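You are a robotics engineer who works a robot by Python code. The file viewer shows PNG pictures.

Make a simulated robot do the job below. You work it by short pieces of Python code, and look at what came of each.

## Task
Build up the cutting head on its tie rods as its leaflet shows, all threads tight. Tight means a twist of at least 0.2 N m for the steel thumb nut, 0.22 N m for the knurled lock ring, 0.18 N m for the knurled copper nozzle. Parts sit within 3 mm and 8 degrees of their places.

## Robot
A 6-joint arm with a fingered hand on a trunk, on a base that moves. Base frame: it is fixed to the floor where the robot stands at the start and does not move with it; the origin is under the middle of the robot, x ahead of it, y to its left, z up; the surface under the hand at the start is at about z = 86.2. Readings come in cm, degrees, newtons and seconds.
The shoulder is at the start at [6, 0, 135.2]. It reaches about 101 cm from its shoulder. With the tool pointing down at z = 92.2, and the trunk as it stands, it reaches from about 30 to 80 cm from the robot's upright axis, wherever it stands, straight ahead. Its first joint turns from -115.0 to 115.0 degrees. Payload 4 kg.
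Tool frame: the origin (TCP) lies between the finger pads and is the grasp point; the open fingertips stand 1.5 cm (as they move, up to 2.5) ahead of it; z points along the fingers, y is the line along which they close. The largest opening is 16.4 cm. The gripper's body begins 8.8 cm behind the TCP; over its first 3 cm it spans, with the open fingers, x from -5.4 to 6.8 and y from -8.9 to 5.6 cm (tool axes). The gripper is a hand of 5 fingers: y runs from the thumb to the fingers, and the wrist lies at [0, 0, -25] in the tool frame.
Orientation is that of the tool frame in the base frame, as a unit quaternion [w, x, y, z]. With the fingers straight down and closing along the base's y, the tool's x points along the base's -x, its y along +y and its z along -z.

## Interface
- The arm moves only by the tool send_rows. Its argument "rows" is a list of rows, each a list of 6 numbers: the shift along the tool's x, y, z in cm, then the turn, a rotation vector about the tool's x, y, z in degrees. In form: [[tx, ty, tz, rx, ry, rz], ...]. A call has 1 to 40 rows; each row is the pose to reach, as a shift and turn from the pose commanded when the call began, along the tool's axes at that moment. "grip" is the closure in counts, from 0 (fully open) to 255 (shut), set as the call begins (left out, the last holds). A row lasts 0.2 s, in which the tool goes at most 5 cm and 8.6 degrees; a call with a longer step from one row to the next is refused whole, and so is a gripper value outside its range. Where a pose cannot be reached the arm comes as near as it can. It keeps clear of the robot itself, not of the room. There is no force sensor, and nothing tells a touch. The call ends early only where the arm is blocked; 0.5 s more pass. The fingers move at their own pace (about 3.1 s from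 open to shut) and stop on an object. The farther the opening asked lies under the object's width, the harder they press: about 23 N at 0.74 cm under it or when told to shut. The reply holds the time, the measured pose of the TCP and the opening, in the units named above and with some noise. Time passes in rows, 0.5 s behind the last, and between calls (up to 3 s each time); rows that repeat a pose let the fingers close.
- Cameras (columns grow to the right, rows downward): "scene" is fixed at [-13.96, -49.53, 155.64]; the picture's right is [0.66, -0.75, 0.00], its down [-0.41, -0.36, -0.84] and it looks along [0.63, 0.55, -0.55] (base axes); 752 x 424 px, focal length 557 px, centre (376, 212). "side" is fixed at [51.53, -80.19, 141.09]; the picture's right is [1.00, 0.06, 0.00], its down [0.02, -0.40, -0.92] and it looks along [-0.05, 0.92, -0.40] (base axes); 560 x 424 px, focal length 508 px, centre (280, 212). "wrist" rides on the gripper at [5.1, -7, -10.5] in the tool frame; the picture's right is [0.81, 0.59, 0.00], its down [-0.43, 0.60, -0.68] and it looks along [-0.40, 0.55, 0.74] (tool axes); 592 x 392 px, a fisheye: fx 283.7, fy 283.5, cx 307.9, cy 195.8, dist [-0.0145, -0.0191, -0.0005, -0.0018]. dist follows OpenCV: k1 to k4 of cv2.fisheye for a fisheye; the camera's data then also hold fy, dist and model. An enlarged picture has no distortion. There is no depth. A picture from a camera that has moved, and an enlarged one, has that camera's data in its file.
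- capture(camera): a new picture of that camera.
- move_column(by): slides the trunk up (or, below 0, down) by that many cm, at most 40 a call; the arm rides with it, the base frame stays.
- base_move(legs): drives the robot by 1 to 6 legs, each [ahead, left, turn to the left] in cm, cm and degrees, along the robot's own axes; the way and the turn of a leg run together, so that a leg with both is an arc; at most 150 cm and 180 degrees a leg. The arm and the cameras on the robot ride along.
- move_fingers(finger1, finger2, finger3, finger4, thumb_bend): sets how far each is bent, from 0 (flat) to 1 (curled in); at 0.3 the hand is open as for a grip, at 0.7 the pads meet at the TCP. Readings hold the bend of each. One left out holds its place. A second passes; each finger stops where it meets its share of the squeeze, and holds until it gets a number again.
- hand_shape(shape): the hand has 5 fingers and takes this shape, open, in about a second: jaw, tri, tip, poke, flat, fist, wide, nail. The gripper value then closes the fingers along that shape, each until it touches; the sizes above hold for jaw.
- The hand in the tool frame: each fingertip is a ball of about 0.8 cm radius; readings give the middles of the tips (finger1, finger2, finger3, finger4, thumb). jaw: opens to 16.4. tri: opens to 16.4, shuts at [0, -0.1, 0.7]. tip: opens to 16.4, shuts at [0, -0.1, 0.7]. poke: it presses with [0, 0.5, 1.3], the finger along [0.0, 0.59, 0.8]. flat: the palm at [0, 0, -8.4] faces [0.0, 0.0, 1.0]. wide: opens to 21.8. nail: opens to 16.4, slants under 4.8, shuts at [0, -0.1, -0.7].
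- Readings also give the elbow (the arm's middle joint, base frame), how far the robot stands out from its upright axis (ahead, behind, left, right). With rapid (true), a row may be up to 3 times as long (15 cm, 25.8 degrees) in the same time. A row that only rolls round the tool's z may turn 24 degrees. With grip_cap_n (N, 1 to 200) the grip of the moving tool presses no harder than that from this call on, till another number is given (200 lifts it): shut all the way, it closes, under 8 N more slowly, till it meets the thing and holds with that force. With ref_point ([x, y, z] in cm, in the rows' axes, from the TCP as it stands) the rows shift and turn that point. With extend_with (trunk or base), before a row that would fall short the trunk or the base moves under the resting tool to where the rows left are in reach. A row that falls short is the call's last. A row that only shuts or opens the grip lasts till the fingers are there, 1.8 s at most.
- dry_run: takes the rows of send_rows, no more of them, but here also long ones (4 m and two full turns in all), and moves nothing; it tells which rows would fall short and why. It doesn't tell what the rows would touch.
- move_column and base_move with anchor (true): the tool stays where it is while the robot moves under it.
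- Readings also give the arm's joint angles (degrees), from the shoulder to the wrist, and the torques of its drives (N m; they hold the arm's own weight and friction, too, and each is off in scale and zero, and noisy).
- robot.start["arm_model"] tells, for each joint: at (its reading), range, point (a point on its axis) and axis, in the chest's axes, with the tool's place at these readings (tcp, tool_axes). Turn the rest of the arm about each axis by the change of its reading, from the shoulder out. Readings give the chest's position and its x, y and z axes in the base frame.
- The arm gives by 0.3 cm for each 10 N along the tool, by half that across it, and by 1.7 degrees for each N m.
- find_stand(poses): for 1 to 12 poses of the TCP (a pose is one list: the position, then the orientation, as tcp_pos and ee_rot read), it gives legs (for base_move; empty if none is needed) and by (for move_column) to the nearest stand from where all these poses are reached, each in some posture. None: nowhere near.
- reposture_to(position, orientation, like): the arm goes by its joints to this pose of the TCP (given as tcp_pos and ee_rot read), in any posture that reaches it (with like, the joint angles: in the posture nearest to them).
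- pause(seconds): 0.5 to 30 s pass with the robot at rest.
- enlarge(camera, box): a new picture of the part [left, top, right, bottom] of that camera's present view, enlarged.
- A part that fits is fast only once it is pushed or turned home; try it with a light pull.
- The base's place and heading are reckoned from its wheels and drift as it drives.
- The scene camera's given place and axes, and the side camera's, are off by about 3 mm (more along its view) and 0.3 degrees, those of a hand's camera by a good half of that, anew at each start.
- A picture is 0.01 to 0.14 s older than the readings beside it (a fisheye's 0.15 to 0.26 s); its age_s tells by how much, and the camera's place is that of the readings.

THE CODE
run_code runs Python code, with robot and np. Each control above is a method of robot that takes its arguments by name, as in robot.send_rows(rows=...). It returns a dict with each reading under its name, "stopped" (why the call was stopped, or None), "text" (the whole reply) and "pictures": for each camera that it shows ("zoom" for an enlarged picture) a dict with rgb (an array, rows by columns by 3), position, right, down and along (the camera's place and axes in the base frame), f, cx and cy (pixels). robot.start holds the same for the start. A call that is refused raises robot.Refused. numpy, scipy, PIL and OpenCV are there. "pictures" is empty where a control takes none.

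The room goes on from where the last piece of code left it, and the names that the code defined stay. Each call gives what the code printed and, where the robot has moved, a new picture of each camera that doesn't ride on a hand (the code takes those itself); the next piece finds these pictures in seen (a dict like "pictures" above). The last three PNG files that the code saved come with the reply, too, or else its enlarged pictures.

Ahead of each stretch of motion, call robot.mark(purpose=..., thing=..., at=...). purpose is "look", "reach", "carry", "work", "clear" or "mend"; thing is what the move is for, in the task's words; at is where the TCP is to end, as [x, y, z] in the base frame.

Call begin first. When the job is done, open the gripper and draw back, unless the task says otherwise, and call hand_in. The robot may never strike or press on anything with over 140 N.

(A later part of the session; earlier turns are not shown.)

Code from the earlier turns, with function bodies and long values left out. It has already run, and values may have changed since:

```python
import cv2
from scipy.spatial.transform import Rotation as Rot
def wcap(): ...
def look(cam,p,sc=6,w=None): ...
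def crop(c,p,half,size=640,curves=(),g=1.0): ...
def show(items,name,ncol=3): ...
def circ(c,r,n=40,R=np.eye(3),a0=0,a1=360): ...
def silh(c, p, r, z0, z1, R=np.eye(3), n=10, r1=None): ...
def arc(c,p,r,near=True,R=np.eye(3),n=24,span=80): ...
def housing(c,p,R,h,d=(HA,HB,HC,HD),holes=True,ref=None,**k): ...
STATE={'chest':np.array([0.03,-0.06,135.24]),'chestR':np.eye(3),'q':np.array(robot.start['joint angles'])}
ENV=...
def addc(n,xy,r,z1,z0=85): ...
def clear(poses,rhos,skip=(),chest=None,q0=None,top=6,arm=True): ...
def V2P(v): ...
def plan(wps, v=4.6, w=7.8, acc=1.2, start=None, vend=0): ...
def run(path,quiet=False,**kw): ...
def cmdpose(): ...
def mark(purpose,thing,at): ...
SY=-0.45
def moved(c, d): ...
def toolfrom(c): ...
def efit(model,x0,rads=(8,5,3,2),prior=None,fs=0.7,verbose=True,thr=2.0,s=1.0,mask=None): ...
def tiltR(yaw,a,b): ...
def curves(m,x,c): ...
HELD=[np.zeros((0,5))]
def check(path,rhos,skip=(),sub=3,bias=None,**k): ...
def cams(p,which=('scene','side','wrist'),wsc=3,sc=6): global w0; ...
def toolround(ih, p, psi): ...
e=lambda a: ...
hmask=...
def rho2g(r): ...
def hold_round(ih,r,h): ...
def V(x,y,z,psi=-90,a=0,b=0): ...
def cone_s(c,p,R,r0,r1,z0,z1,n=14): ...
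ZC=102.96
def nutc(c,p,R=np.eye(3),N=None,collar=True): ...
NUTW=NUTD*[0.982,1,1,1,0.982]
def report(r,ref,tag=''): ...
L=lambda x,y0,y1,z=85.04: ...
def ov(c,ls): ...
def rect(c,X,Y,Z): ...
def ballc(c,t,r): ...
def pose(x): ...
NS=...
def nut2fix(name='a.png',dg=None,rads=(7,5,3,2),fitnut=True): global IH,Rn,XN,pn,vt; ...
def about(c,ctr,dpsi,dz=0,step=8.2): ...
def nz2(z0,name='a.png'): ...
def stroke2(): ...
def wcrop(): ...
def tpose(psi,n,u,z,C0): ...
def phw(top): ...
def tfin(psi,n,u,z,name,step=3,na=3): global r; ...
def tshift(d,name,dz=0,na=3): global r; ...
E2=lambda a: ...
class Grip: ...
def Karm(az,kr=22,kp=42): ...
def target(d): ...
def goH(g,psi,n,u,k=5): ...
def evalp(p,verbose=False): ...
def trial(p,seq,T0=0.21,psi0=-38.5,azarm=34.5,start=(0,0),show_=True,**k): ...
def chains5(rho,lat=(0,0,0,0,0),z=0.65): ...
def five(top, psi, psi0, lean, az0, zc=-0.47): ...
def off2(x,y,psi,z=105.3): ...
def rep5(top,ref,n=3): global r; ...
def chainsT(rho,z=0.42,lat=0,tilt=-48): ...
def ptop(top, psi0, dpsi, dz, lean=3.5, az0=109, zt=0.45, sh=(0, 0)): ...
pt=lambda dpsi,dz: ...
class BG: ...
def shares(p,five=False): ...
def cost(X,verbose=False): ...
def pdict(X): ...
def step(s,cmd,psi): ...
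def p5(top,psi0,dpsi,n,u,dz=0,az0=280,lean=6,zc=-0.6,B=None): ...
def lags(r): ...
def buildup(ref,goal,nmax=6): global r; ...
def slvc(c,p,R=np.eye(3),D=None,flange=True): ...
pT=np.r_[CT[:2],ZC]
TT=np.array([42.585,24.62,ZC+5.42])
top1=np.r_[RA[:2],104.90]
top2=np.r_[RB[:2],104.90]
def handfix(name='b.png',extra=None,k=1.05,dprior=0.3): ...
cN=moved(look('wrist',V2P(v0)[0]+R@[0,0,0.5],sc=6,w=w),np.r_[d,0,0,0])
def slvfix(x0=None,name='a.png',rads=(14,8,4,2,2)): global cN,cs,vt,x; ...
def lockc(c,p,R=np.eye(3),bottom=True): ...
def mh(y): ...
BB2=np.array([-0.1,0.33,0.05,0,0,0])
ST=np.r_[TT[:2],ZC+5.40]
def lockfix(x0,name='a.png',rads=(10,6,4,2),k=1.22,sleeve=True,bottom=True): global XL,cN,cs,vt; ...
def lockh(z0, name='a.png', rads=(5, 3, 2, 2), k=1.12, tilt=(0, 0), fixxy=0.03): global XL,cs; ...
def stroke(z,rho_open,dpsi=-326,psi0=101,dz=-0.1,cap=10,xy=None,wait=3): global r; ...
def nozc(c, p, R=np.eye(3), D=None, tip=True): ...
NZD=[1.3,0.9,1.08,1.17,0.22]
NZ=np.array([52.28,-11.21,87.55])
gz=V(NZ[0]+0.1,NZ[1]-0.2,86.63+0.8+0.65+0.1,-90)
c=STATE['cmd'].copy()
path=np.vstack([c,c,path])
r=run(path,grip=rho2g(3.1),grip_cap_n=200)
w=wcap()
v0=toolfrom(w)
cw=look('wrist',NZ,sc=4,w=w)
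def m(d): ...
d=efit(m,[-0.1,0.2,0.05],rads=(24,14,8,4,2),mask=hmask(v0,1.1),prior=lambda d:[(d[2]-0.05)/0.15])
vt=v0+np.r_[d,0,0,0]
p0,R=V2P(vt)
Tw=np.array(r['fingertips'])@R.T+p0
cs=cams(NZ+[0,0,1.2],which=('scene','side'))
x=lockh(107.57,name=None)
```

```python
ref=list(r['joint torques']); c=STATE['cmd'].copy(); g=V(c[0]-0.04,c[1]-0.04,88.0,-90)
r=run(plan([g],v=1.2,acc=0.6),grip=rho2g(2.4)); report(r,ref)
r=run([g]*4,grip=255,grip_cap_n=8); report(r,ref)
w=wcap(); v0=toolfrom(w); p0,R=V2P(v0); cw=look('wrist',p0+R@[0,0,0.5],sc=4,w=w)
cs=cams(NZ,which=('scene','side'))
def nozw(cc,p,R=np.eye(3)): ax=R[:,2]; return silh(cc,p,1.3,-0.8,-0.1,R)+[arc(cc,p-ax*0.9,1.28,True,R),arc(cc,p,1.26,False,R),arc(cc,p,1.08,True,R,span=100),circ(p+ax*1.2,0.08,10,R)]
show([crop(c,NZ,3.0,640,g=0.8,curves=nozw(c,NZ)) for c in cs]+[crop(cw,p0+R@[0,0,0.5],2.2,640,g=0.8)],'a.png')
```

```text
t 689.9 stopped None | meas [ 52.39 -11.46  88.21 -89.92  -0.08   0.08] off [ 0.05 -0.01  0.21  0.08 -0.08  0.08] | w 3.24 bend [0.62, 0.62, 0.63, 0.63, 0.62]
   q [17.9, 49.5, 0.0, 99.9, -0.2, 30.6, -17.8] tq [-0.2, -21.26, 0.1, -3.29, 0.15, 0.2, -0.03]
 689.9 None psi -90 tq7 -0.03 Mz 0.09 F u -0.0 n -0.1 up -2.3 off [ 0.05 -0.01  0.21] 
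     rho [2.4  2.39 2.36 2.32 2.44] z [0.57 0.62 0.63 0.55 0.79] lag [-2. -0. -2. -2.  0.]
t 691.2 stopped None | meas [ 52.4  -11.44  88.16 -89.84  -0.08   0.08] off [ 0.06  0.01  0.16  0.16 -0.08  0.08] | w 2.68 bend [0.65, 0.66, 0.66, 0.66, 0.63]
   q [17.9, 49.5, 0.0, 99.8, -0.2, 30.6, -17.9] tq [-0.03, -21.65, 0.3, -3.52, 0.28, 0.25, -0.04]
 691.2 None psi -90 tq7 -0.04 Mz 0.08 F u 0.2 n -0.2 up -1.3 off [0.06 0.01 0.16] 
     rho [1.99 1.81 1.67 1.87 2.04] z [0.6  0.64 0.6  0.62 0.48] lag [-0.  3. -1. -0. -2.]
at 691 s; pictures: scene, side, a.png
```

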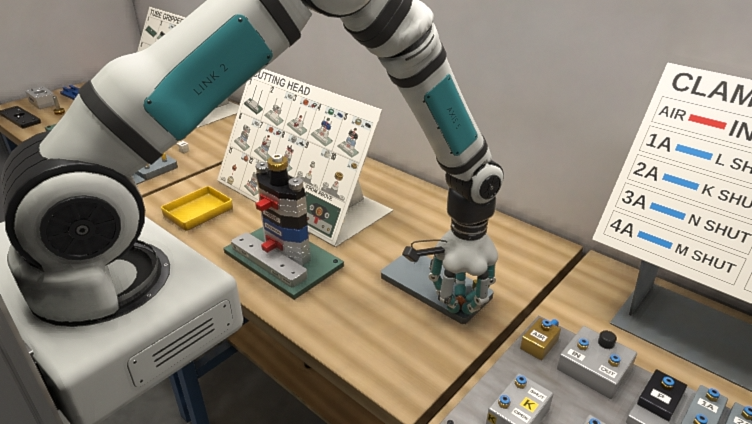

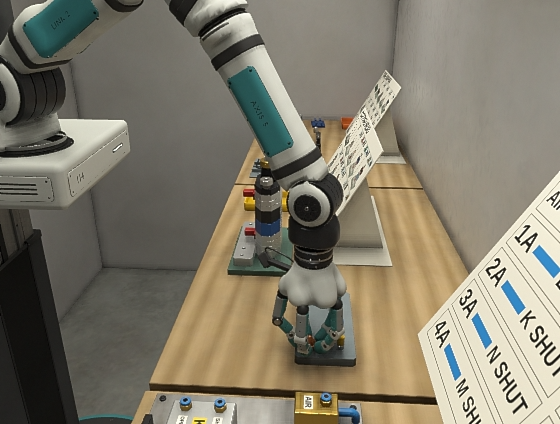

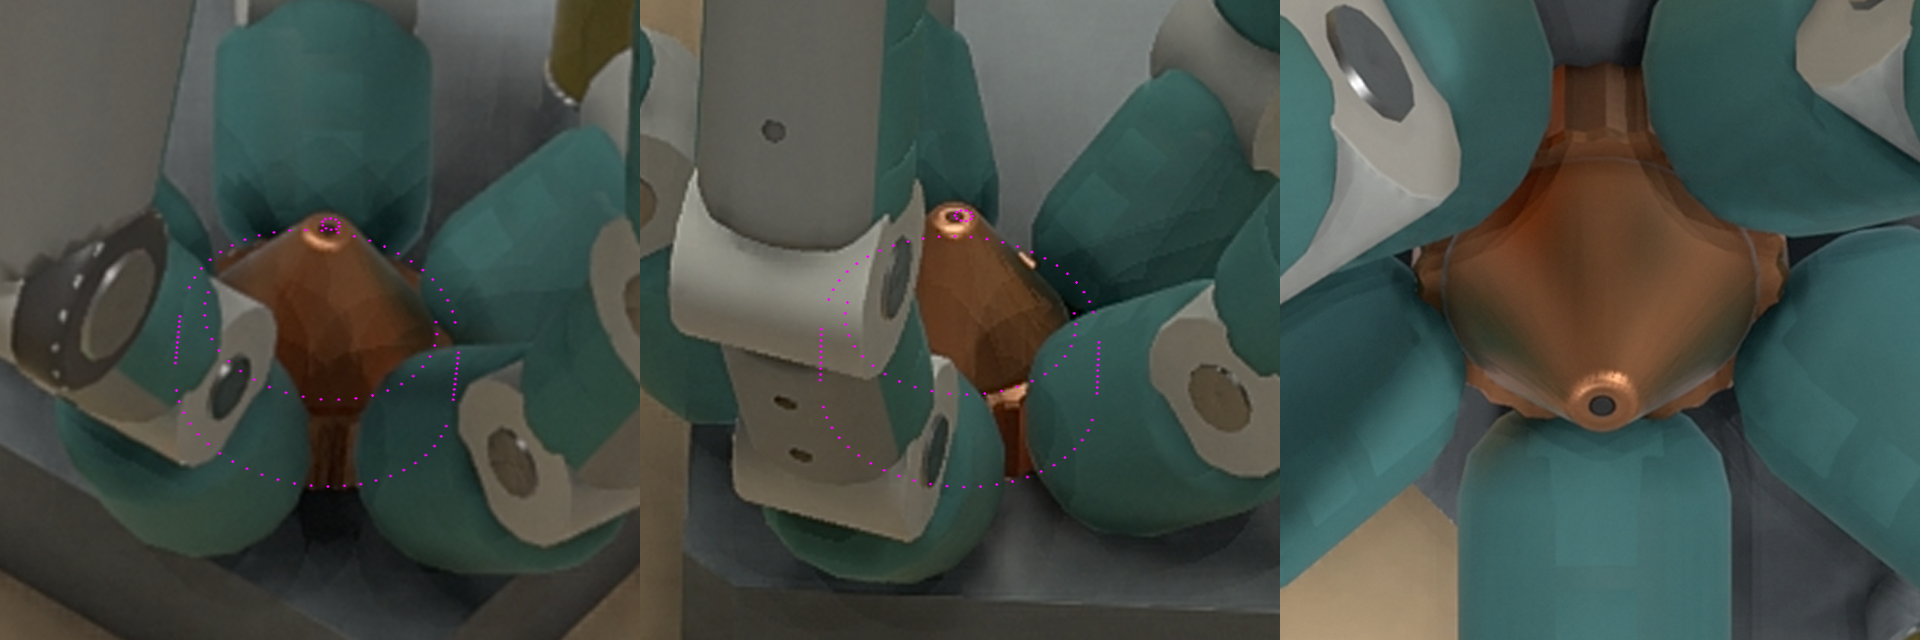

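```python
def nozhand(x0,cw,p0,R,sig=(0.3,0.3,0.05,2,2),rads=(14,8,4,2)):
    pose=lambda x:(p0+R@x[:3], R@Rot.from_rotvec(np.radians([x[4],x[3],0])).as_matrix()@np.diag([1,-1,-1]))
    def m(x):
        p,Rn=pose(x); ax=Rn[:,2]
        return [(cw,cv) for cv in [arc(cw,p-ax*0.9,1.28,True,Rn,n=6,span=11),circ(p+ax*1.2,0.08,12,Rn),arc(cw,p,1.08,True,Rn,n=8,span=14)]+[arc(cw,p,1.08,True,Rn,n=48,span=120)[s] for s in (slice(0,10),slice(38,48))]]
    x=efit(m,x0,rads=rads,prior=lambda x:(x-x0)/np.array(sig)); return x,m,pose
XN,m,pose=nozhand(np.array([0.09,-0.13,0.6,0,0]),cw,p0,R,sig=(0.3,0.3,0.02,0.3,0.3)); print(XN)
im0=crop(cw,p0+R@[0,0,0.5],2.2,640,g=0.8,curves=curves(m,XN,cw))
mark('carry','knurled copper nozzle',[42.6,24.6,110.2])
c=STATE['cmd'].copy()
r=run(plan([(c+[0,0,1.4,0,0,0],0.3,0.5),(c+[0,0,4.5,0,0,0],0,1.5)],acc=0.6)); report(r,ref)
w=wcap(); v0=toolfrom(w); p0,R=V2P(v0); cw=look('wrist',p0+R@[0,0,0.5],sc=4,w=w)
XN1,m,pose=nozhand(XN,cw,p0,R,sig=(0.2,0.2,0.1,3,3)); print(XN1)
cs=cams(NZ+[0,0,3.5],which=('scene','side'))
show([im0,crop(cw,p0+R@[0,0,0.5],2.2,640,g=0.8,curves=curves(m,XN1,cw))]+[crop(c,NZ+[0,0,2.5],4.0,640,g=0.8) for c in cs],'a.png',ncol=2)
```

```text
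fit: n 33 of 46 med 0.49 in1px 0.79
[ 0.08 -0.14  0.6  -0.15  0.04]
t 692.9 stopped None | meas [ 52.27 -11.43  92.49 -89.84  -0.08   0.24] off [-0.07  0.02 -0.01  0.16 -0.08  0.24] | w 2.61 bend [0.65, 0.66, 0.66, 0.66, 0.63]
   q [17.9, 43.8, 0.0, 102.0, -0.2, 34.2, -17.8] tq [-0.67, -22.55, 0.07, -4.37, 0.22, 0.09, 0.05]
 692.9 None psi -90 tq7 0.05 Mz 0.01 F u 0.4 n 0.7 up 0.3 off [-0.07  0.02 -0.01] 
     rho [1.99 1.81 1.67 1.87 2.04] z [0.6  0.64 0.6  0.62 0.48] lag [-0.  3. -1. -0. -2.]
  fit: n 36 of 46 med 0.53 in1px 0.86
[ 0.1  -0.18  0.55 -1.9  -3.12]
at 693 s; pictures: scene, side, a.png
```

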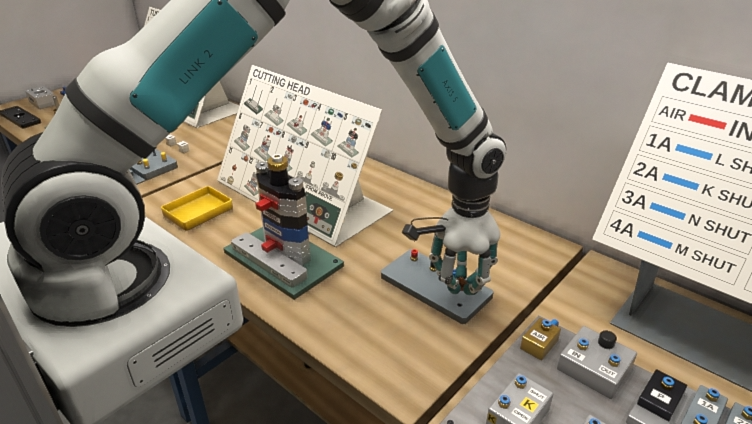

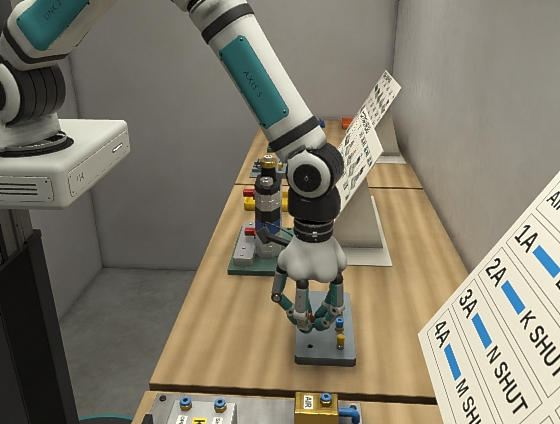

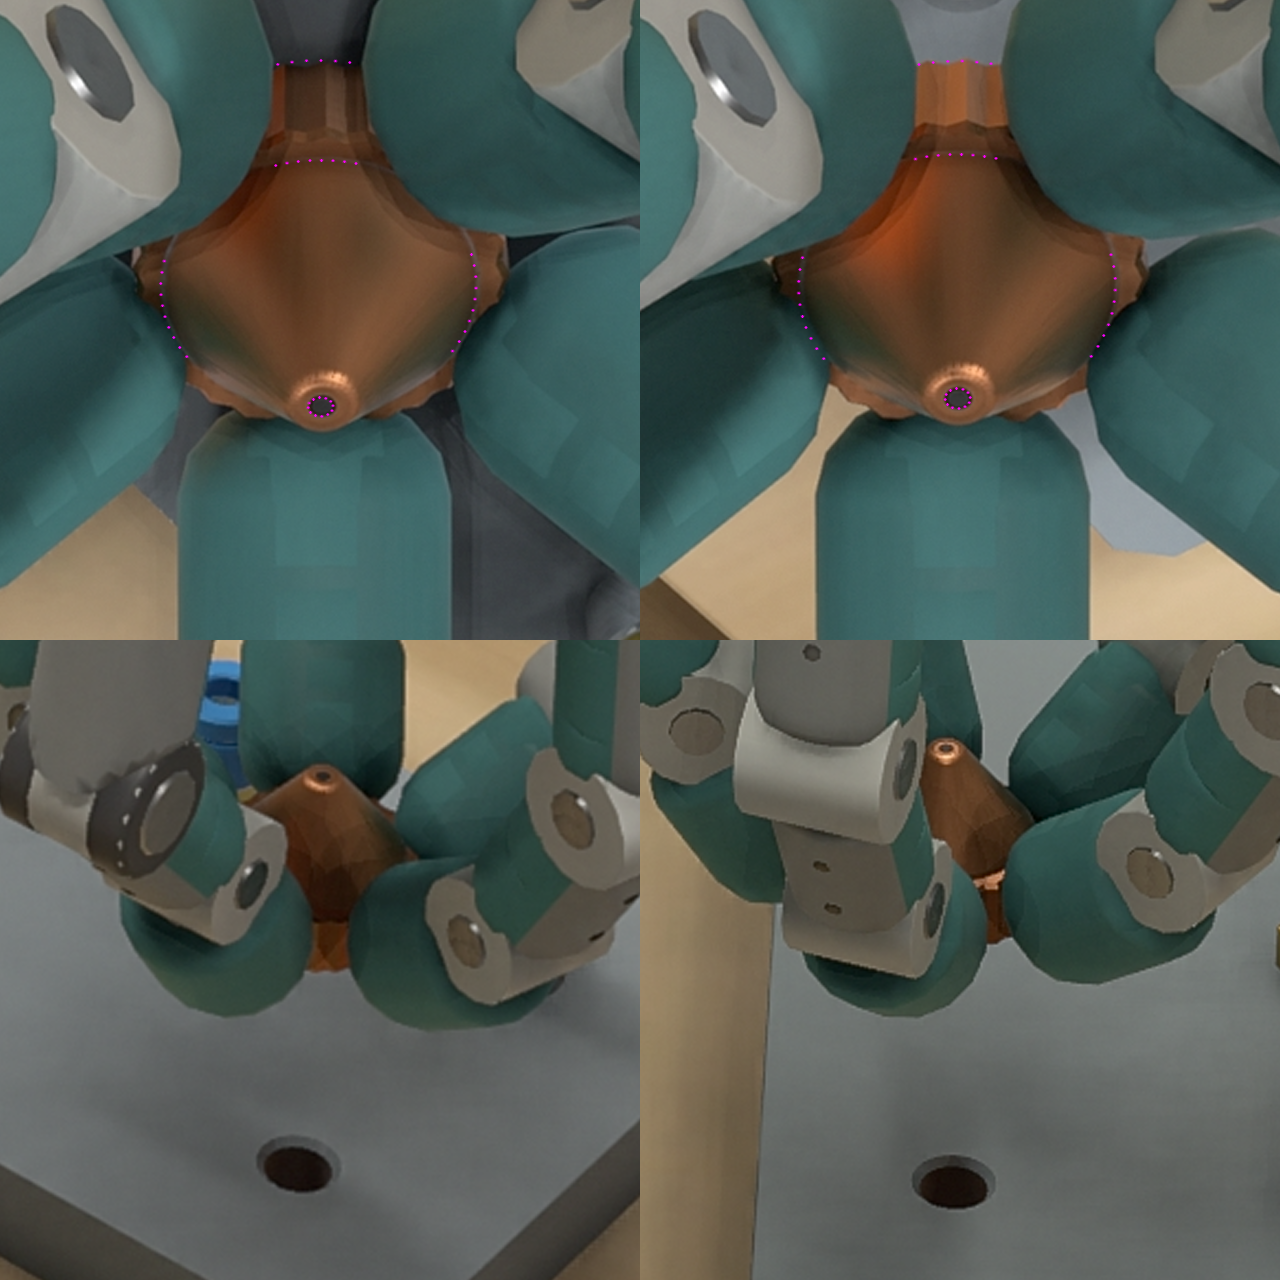

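```python
IH=(np.array([0.1,-0.16,0.58]),np.diag([1,-1,-1.])); hold_round(IH,1.3,1.6); ENV.pop('nozzle',None)
BB2=np.array([-0.12,0.33,-0.05,0,0,0])
hv=toolround(IH,TT+[0,0,0.9+1.15],56)-BB2; print(hv)
c=STATE['cmd'].copy()
path=plan([(V(51,-7,104,-55),8),(V(44.5,15,114.5,20),7),(hv+[0,0,2.8,-7,0,0],2.2),(hv,0,1.2)])
check(path,chains5(1.9),top=6,bias=BB2)
r=run(path)
cs=cams(TT+[0,0,1],which=('scene','side'))
w=wcap(); v0=toolfrom(w); p0,R=V2P(v0); cw=look('wrist',p0+R@[0,0,0.7],sc=3.2,w=w)
show([crop(c,TT+[0,0,1.2],2.8,640,g=0.7) for c in cs]+[crop(cw,p0+R@[0,0,1.2],3,640,g=0.8)],'a.png')
```

```text
[ 42.63  24.46 111.06  56.     0.    -0.  ]
 rows 24 | every row is in reach
 clear: [(0.45, 'neck', 'held', 72), (0.45, 'sleeve', 'held', 72), (1.25, 'lockring', 'held', 72), (3.27, 'yellow', 'f3', 0), (3.65, 'holder', 'held', 0), (4.47, 'bluef', 'f2', 0)]
 q end [ -26.   14.    0.  117.   -0.   49. -120.] min [ -26.    9.    0.  102.   -0.   34. -120.] max [ 18.  44.   0. 118.   0.  53. -18.] ik err 0.00
t 698.2 stopped None | meas [ 42.64  24.5  111.09  55.95  -0.06  -0.36] off [ 0.01  0.04  0.03 -0.05 -0.06 -0.36] | w 2.56 bend [0.65, 0.66, 0.66, 0.66, 0.63]
   q [-25.3, 13.7, 0.0, 116.9, 0.2, 49.4, -120.9] tq [0.0, -16.46, -0.04, -5.32, 0.14, 0.01, 0.07]
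at 698 s; pictures: scene, side, a.png
```

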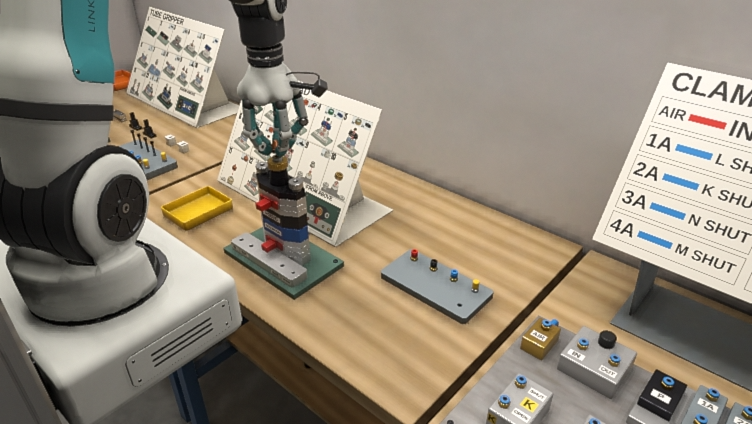

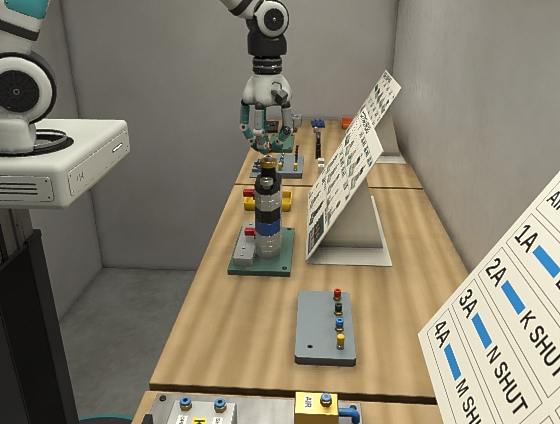

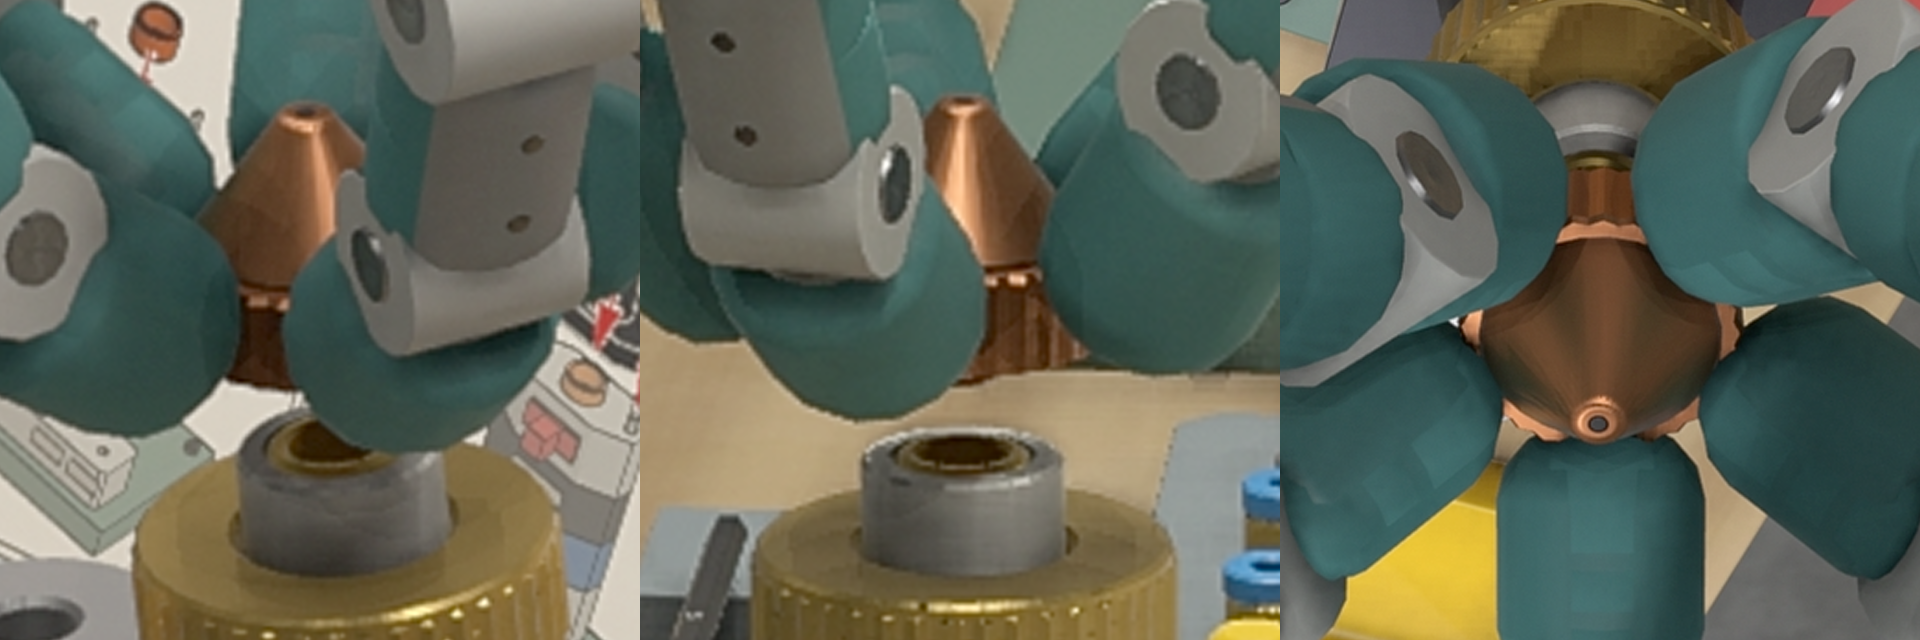

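```python
def nozfix(x0,name='a.png',rads=(8,5,3,2),k=1.15,sigt=3,wr=True):
    global cs,cN,vt,XZ
    w=wcap(); v0=toolfrom(w); cC=look('wrist',np.array([42.6,24.6,105.]),sc=2.0,w=w); LT=np.r_[TT[:2],ZC+4.61]
    d0=STATE['meas'][:3]+[-0.15,0.3,-0.08]-v0[:3]
    def mh(d):
        a=moved(cC,np.r_[d,0,0,0]); return [(a,cv) for cv in housing(a,pT,tiltR(SY,0,0),1.3,holes=False)+nutc(a,top1,N=NUTW,collar=False)+nutc(a,top2,N=NUTW,collar=False)]
    msk=np.vstack([hmask(v0+np.r_[d0,0,0,0],1.2),NS,np.r_[x0[:3]-[0,0,0.4],1.5][None],np.r_[LT-[0,0,0.6],2.05][None]])
    d=efit(mh,d0,rads=(12,8,4,2),mask=msk,prior=lambda d:(d-d0)/0.3); vt=v0+np.r_[d,0,0,0]; p0,R=V2P(vt); print('true',vt,'true-meas',vt[:3]-STATE['meas'][:3],'true-cmd',vt[:3]-STATE['cmd'][:3])
    cN0=look('wrist',V2P(v0)[0]+R@[0,0,0.9],sc=3.8,w=w); cs=cams(x0[:3]-[0,0,0.5],which=('scene','side'))
    def m(x):
        Rn=tiltR(0,x[3],x[4]); p=x[:3]; ax=Rn[:,2]; cc=moved(cN0,np.r_[x[5:8],0,0,0]); out=[]
        for c in cs: out+=[(c,cv) for cv in cone_s(c,p,Rn,0.9,0.29,0.3,1.1,n=12)+[arc(c,p+ax*1.19,0.19,False,Rn,n=7,span=60),arc(c,p-ax*0.9,1.28,True,Rn,n=60),arc(c,p,1.08,True,Rn,n=40)]]
        if wr: out+=[(cc,cv) for cv in [arc(cc,p-ax*0.9,1.28,True,Rn,n=6,span=11),circ(p+ax*1.2,0.08,12,Rn),arc(cc,p,1.08,True,Rn,n=8,span=14)]+[arc(cc,p,1.08,True,Rn,n=48,span=110)[s] for s in (slice(0,10),slice(38,48))]]
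        return out
    x=efit(m,np.r_[x0[:5],d],rads=rads,mask=hmask(vt,k)*[1,1,1,0.95],prior=lambda x:np.r_[(x[3:5]-x0[3:5])/sigt,(x[5:8]-d)/0.06]); XZ=x
    Rn=tiltR(0,x[3],x[4]); print('knurl top',x[:3].round(3),'tilt',x[3:5].round(1),'axis',np.degrees(Rn[:2,2]).round(1),'underside - tube top',(x[:3]-Rn[:,2]*0.9-TT).round(3),'stem end xy',(x[:3]-Rn[:,2]*1.2-TT).round(3)[:2],'cam shift',(x[5:8]-d).round(2),'in hand',(R.T@(x[:3]-p0)).round(2))
    cN=moved(cN0,np.r_[x[5:8],0,0,0])
    show([crop(c,x[:3]-[0,0,0.5],2.2,640,curves=curves(m,x,c)+[circ(TT,0.55,20)],g=0.7) for c in cs]+[crop(cN,x[:3]-[0,0,0.2],2.0,640,curves=curves(m,x,cN),g=0.7)],name)
    return x
x=nozfix(np.r_[42.57,24.62,110.35,0,0])
```

```text
fit: n 173 of 326 med 0.34 in1px 0.90
true [ 42.36  24.92 110.67  56.11  -0.04  -0.11] true-meas [-0.28  0.42 -0.42] true-cmd [-0.27  0.45 -0.39]
  fit: n 42 of 308 med 0.62 in1px 0.76
knurl top [ 42.62  24.65 110.3 ] tilt [-0.3 -0.8] axis [-0.8  0.3] underside - tube top [0.05 0.03 1.02] stem end xy [0.05 0.03] cam shift [0.02 0.07 0.02] in hand [ 0.07 -0.36  0.37]
at 698 s; pictures: a.png
```

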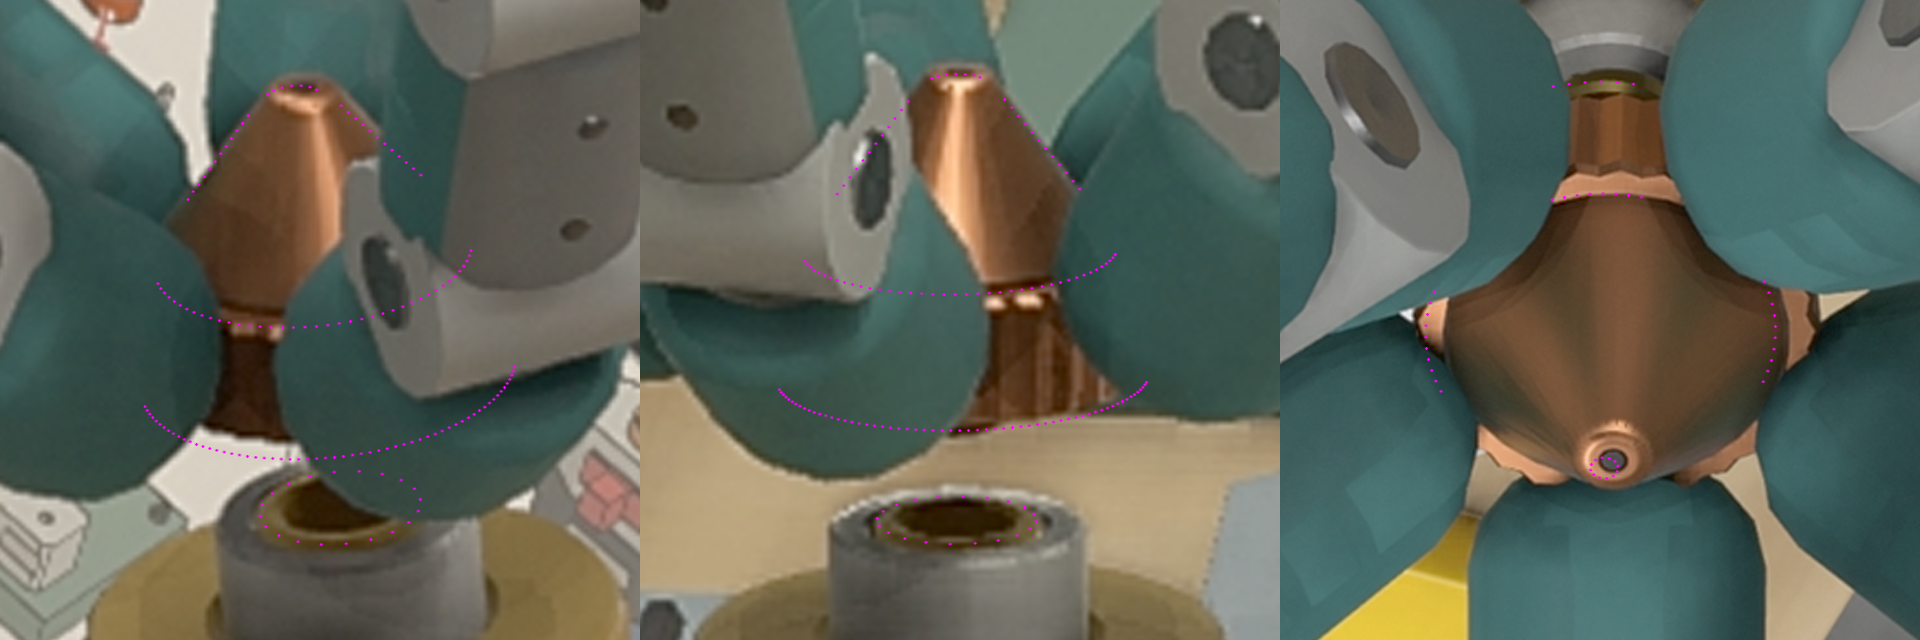

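```python
def nozfix(x0,name='a.png',rads=(6,4,3,2),k=1.0,sigt=3,wr=True,xn0=None):
    global cs,cN,vt,XZ,XN1
    w=wcap(); v0=toolfrom(w); p0,R=V2P(v0); cN0=look('wrist',p0+R@[0,0,0.7],sc=4,w=w)
    XN1,mw,pose=nozhand(XN1 if xn0 is None else xn0,cN0,p0,R,sig=(0.2,0.2,0.03,3,3)); pn,Rn0=pose(XN1); print('in hand',XN1.round(2),'axis by wrist',np.degrees(Rn0[:2,2]).round(1))
    vt=STATE['meas']+[-0.15,0.3,-0.08,0,0,0]; cs=cams(x0[:3]-[0,0,0.5],which=('scene','side'))
    def m(x):
        Rn=tiltR(0,x[3],x[4]); p=x[:3]; ax=Rn[:,2]; out=[]
        for c in cs: out+=[(c,cv) for cv in cone_s(c,p,Rn,0.89,0.29,0.3,1.1,n=14)+[arc(c,p+ax*1.19,0.19,False,Rn,n=7,span=60),circ(p+ax*1.2,0.08,8,Rn),arc(c,p-ax*0.9,1.28,True,Rn,n=80)]]
        return out
    a0=np.degrees(Rn0[:2,2])
    x=efit(m,np.r_[x0[:3],-a0[1],a0[0]],rads=rads,mask=hmask(vt,k)*[1,1,1,0.9],prior=lambda x:(np.degrees(tiltR(0,x[3],x[4])[:2,2])-a0)/sigt); XZ=x
    Rn=tiltR(0,x[3],x[4]); print('knurl top',x[:3].round(3),'axis',np.degrees(Rn[:2,2]).round(1),'underside - tube top',(x[:3]-Rn[:,2]*0.9-TT).round(3),'stem end xy',(x[:3]-Rn[:,2]*1.25-TT).round(3)[:2],'true-meas',(x[:3]-R@XN1[:3]-STATE['meas'][:3]).round(2))
    show([crop(c,x[:3]-[0,0,0.5],2.2,640,curves=curves(m,x,c)+[circ(TT,0.55,20)],g=0.6) for c in cs]+[crop(cN0,pn-[0,0,0.2],2.0,640,curves=curves(mw,XN1,cN0),g=0.7)],name)
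    return x
x=nozfix(np.r_[42.62,24.65,110.41,0,0],sigt=1.0)
```

```text
fit: n 36 of 46 med 0.37 in1px 0.92
in hand [ 0.14 -0.21  0.53 -0.92 -3.26] axis by wrist [ 2.3 -2.7]
  fit: n 65 of 246 med 0.57 in1px 0.74
knurl top [ 42.7   24.68 110.36] axis [ 1.9 -2.2] underside - tube top [0.08 0.09 1.08] stem end xy [0.07 0.1 ] true-meas [-0.04  0.41 -0.2 ]
at 698 s; pictures: a.png
```

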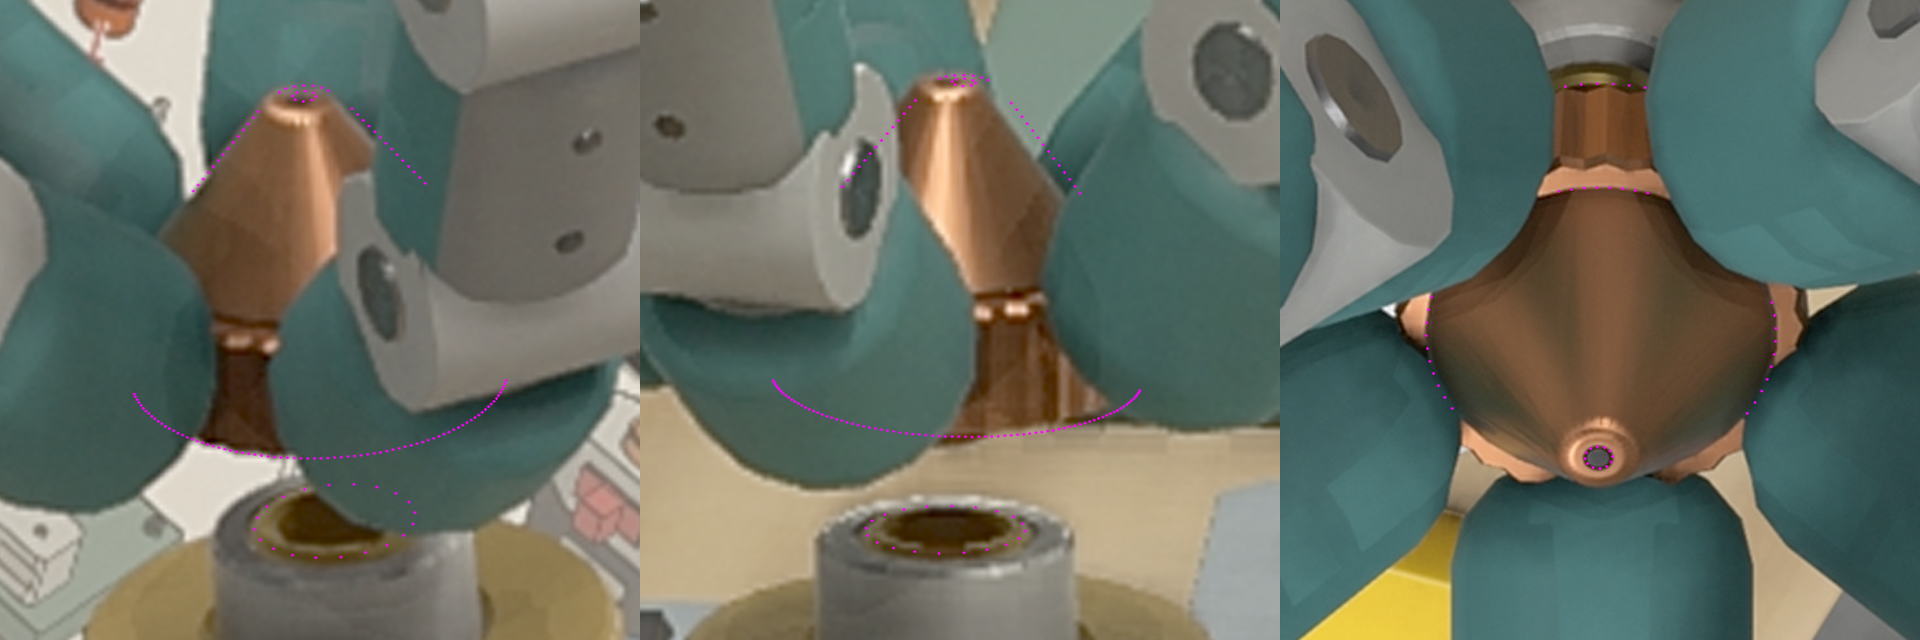

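```python
ref=list(STATE['r']['joint torques']); c=STATE['cmd'].copy()
r=run(plan([c+[0.02,-0.02,-0.92,0,0,0]],v=0.3,acc=0.4)); report(r,ref)
def nozshow(z,name='a.png',g=0.6):
    global cs,XN1
    w=wcap(); v0=toolfrom(w); p0,R=V2P(v0); cN0=look('wrist',p0+R@[0,0,0.7],sc=4,w=w)
    XN1,mw,pose=nozhand(XN1,cN0,p0,R,sig=(0.2,0.2,0.1,3,3)); pn,Rn0=pose(XN1); print('in hand',XN1.round(2),'axis by wrist',np.degrees(Rn0[:2,2]).round(1))
    p=np.r_[TT[:2],z]; cs=cams(p,which=('scene','side'))
    show([crop(c,p-[0,0,0.3],2.2,640,curves=[circ(p+[0,0,1.2],0.08,8),arc(c,p-[0,0,0.9],1.28,True),arc(c,p,1.08,True),circ(ST,0.9,30)]+cone_s(c,p,np.eye(3),0.9,0.28,0.3,1.1,n=8),g=g) for c in cs]+[crop(cN0,pn-[0,0,0.2],2.0,640,curves=curves(mw,XN1,cN0),g=0.7)],name)
nozshow(110.36-0.9)
```

```text
t 699.3 stopped None | meas [ 42.66  24.57 110.26  55.95  -0.11  -0.2 ] off [ 0.01  0.13  0.12 -0.05 -0.11 -0.2 ] | w 2.51 bend [0.65, 0.65, 0.66, 0.66, 0.63]
   q [-25.3, 14.5, 0.0, 117.3, 0.2, 48.1, -120.8] tq [-0.92, -14.34, 0.18, -4.48, 0.45, -0.01, 0.07]
 699.3 None psi 56 tq7 0.07 Mz 0.00 F u -1.3 n 1.4 up -3.6 off [0.01 0.13 0.12] 
     rho [1.93 1.74 1.78 1.87 1.9 ] z [0.54 0.62 0.67 0.62 0.54] lag [-2. -2.  2. -0.  2.]
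  fit: n 35 of 46 med 0.28 in1px 0.91
in hand [ 0.16 -0.22  0.44 -1.88 -2.39] axis by wrist [ 1. -3.]
at 699 s; pictures: scene, side, a.png
```

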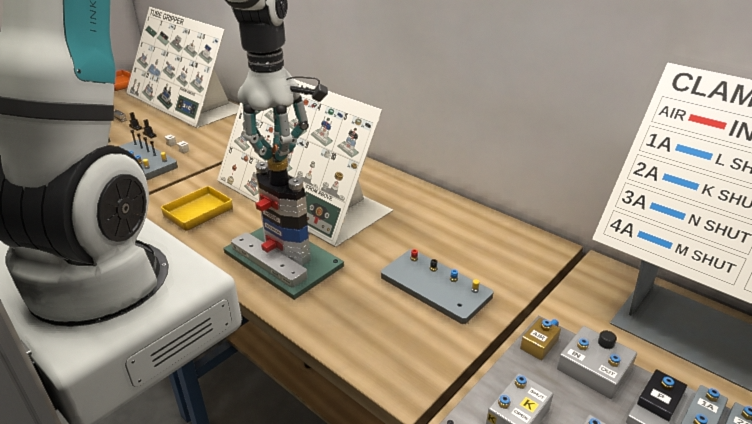

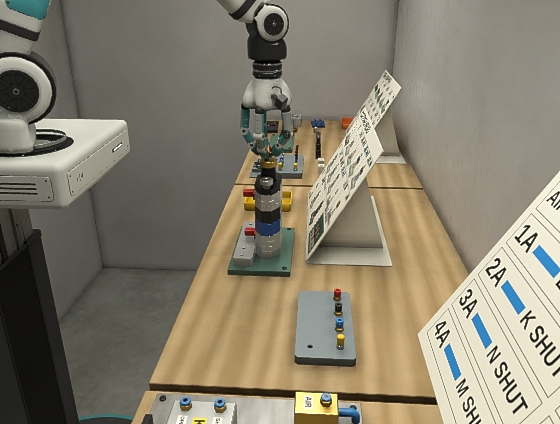

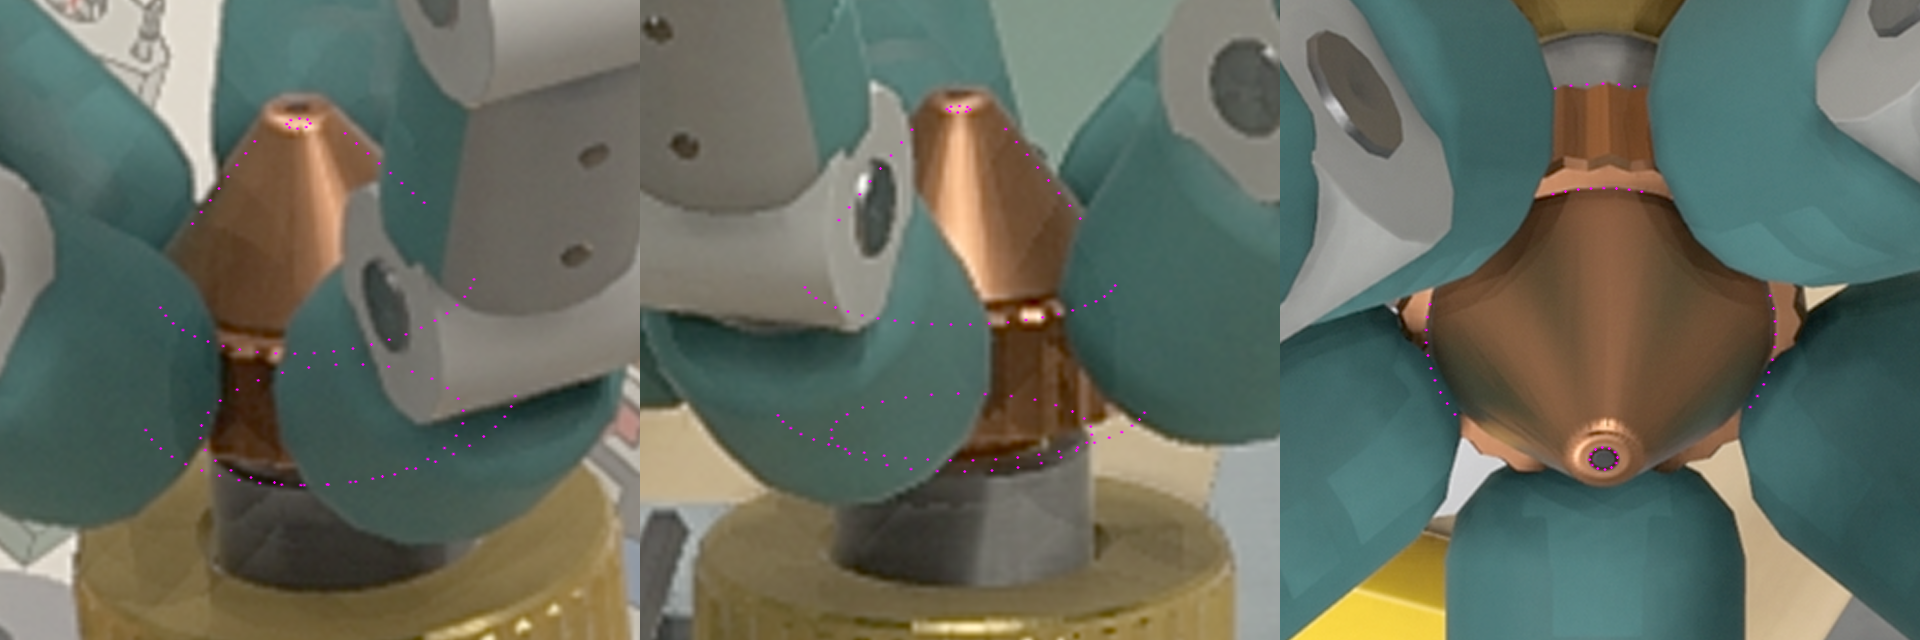

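```python
mark('work','knurled copper nozzle',[42.6,24.6,109.9])
c=STATE['cmd'].copy(); ctr=c[:2]+[0.02,-0.2]
try:
    P=about(c,ctr,-280,dz=-0.12,step=23.4); r=run(P,quiet=True)
except robot.Refused as ex:
    print('refused',str(ex)[:300]); P=about(c,ctr,-280,dz=-0.12); r=run(P,quiet=True)
report(r,ref)
nozshow(109.49)
```

```text
702.2 None psi -224 tq7 0.06 Mz 0.03 F u -0.5 n 0.9 up -3.0 off [ 0.12 -0.04  0.12] 
     rho [1.98 1.74 1.68 1.87 2.  ] z [0.53 0.6  0.68 0.62 0.5 ] lag [-0. -1. -1. -0. -1.]
  fit: n 35 of 46 med 0.49 in1px 0.86
in hand [ 0.13 -0.17  0.5  -0.61 -2.86] axis by wrist [2.4 1.4]
at 702 s; pictures: scene, side, a.png
```

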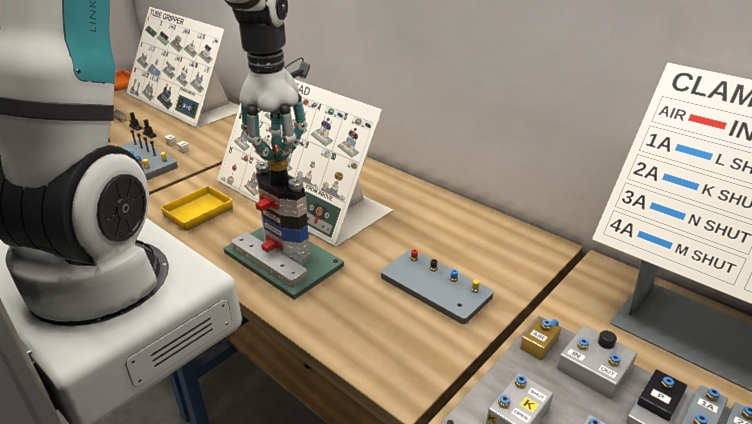

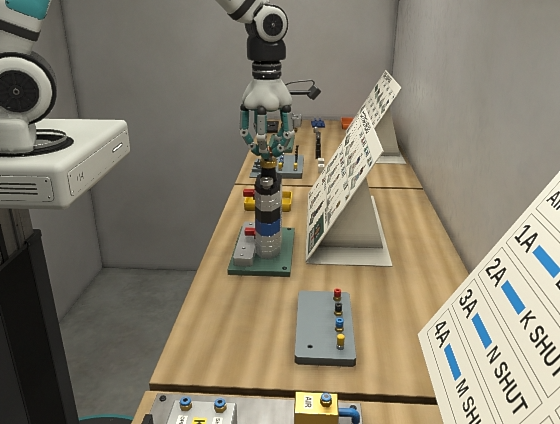

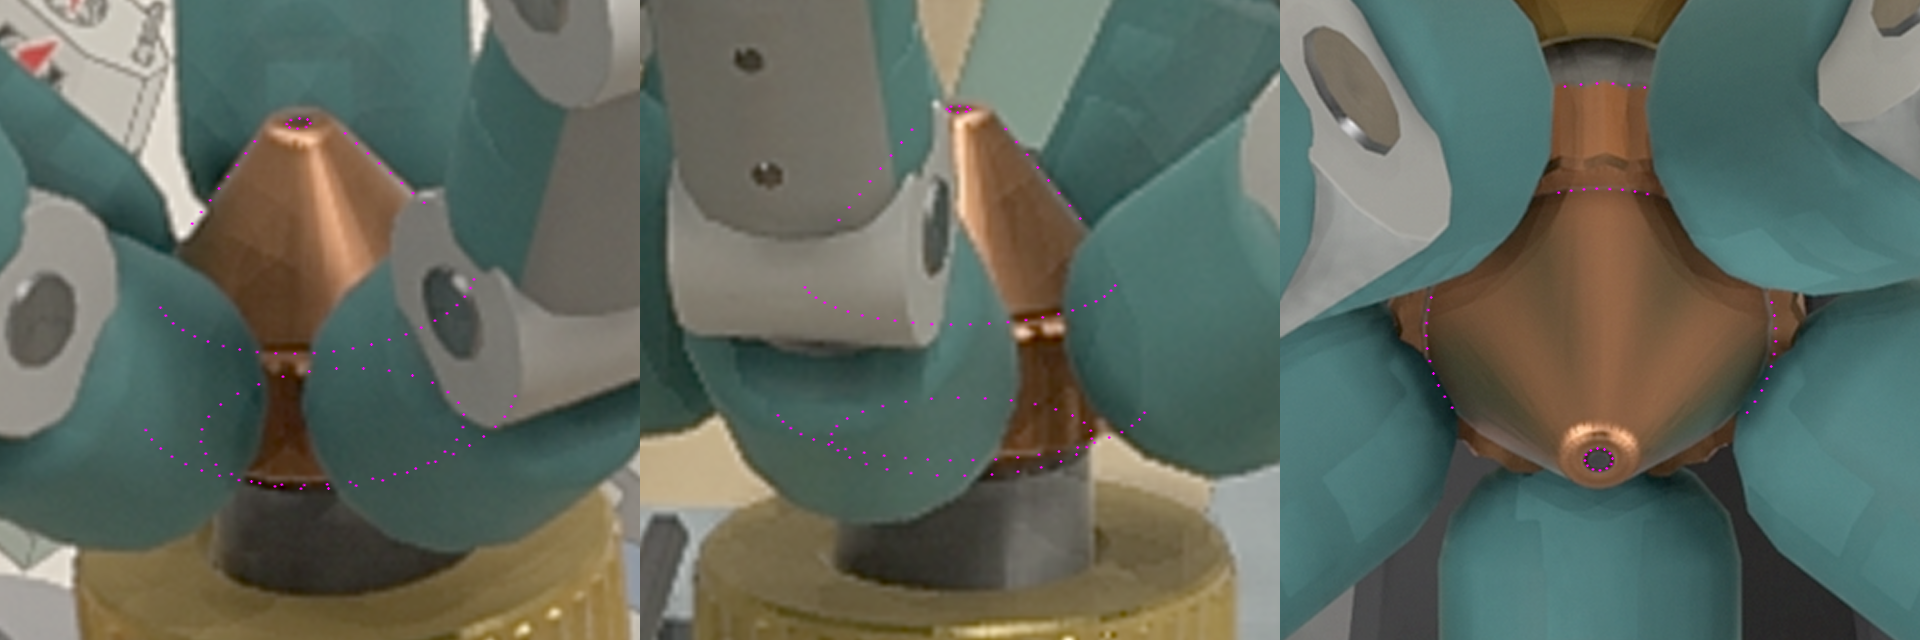

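```python
HELD[0]=np.zeros((0,5))
def noztip(z0,name='a.png'):
    global cs
    p=np.r_[TT[:2],z0]; cs=cams(p,which=('scene','side'))
    def m(x):
        p=x[:3]; return [(cs[0],cv) for cv in cone_s(cs[0],p,np.eye(3),0.74,0.27,0.5,1.1,n=10)+[circ(p+[0,0,1.2],0.085,10),arc(cs[0],p+[0,0,1.19],0.2,False,n=7,span=60)]]
    x=efit(m,p,rads=(5,3,2),prior=lambda x:[(x[:2]-TT[:2])@e(53)[:2]/0.005]); print('knurl top',x.round(3),'underside above tube %.3f'%(x[2]-0.9-TT[2]))
    show([crop(c,x-[0,0,0.3],2.2,640,curves=curves(m,x,c)+[arc(c,x-[0,0,0.9],1.28,True)],g=0.6) for c in cs]+[(cv2.resize(wcrop()[0],(640,640)),None)],name); return x
x=noztip(109.49)
r=stroke(109.68,2.5,xy=[42.68,24.3],cap=8)
x=noztip(109.40)
```

```text
fit: n 25 of 37 med 0.72 in1px 0.64
knurl top [ 42.56  24.64 109.42] underside above tube 0.136
 710.1 None psi -225 tq7 0.02 Mz 0.06 F u -0.9 n 1.1 up -0.5 off [ 0.05 -0.05 -0.01] 
     rho [1.86 1.78 1.83 1.9  1.78] z [0.58 0.75 0.63 0.7  0.73] lag [ 2. -2. -1. -1.  1.]
  fit: n 23 of 37 med 0.85 in1px 0.61
knurl top [ 42.54  24.65 109.32] underside above tube 0.042
at 710 s; pictures: scene, side, a.png
```

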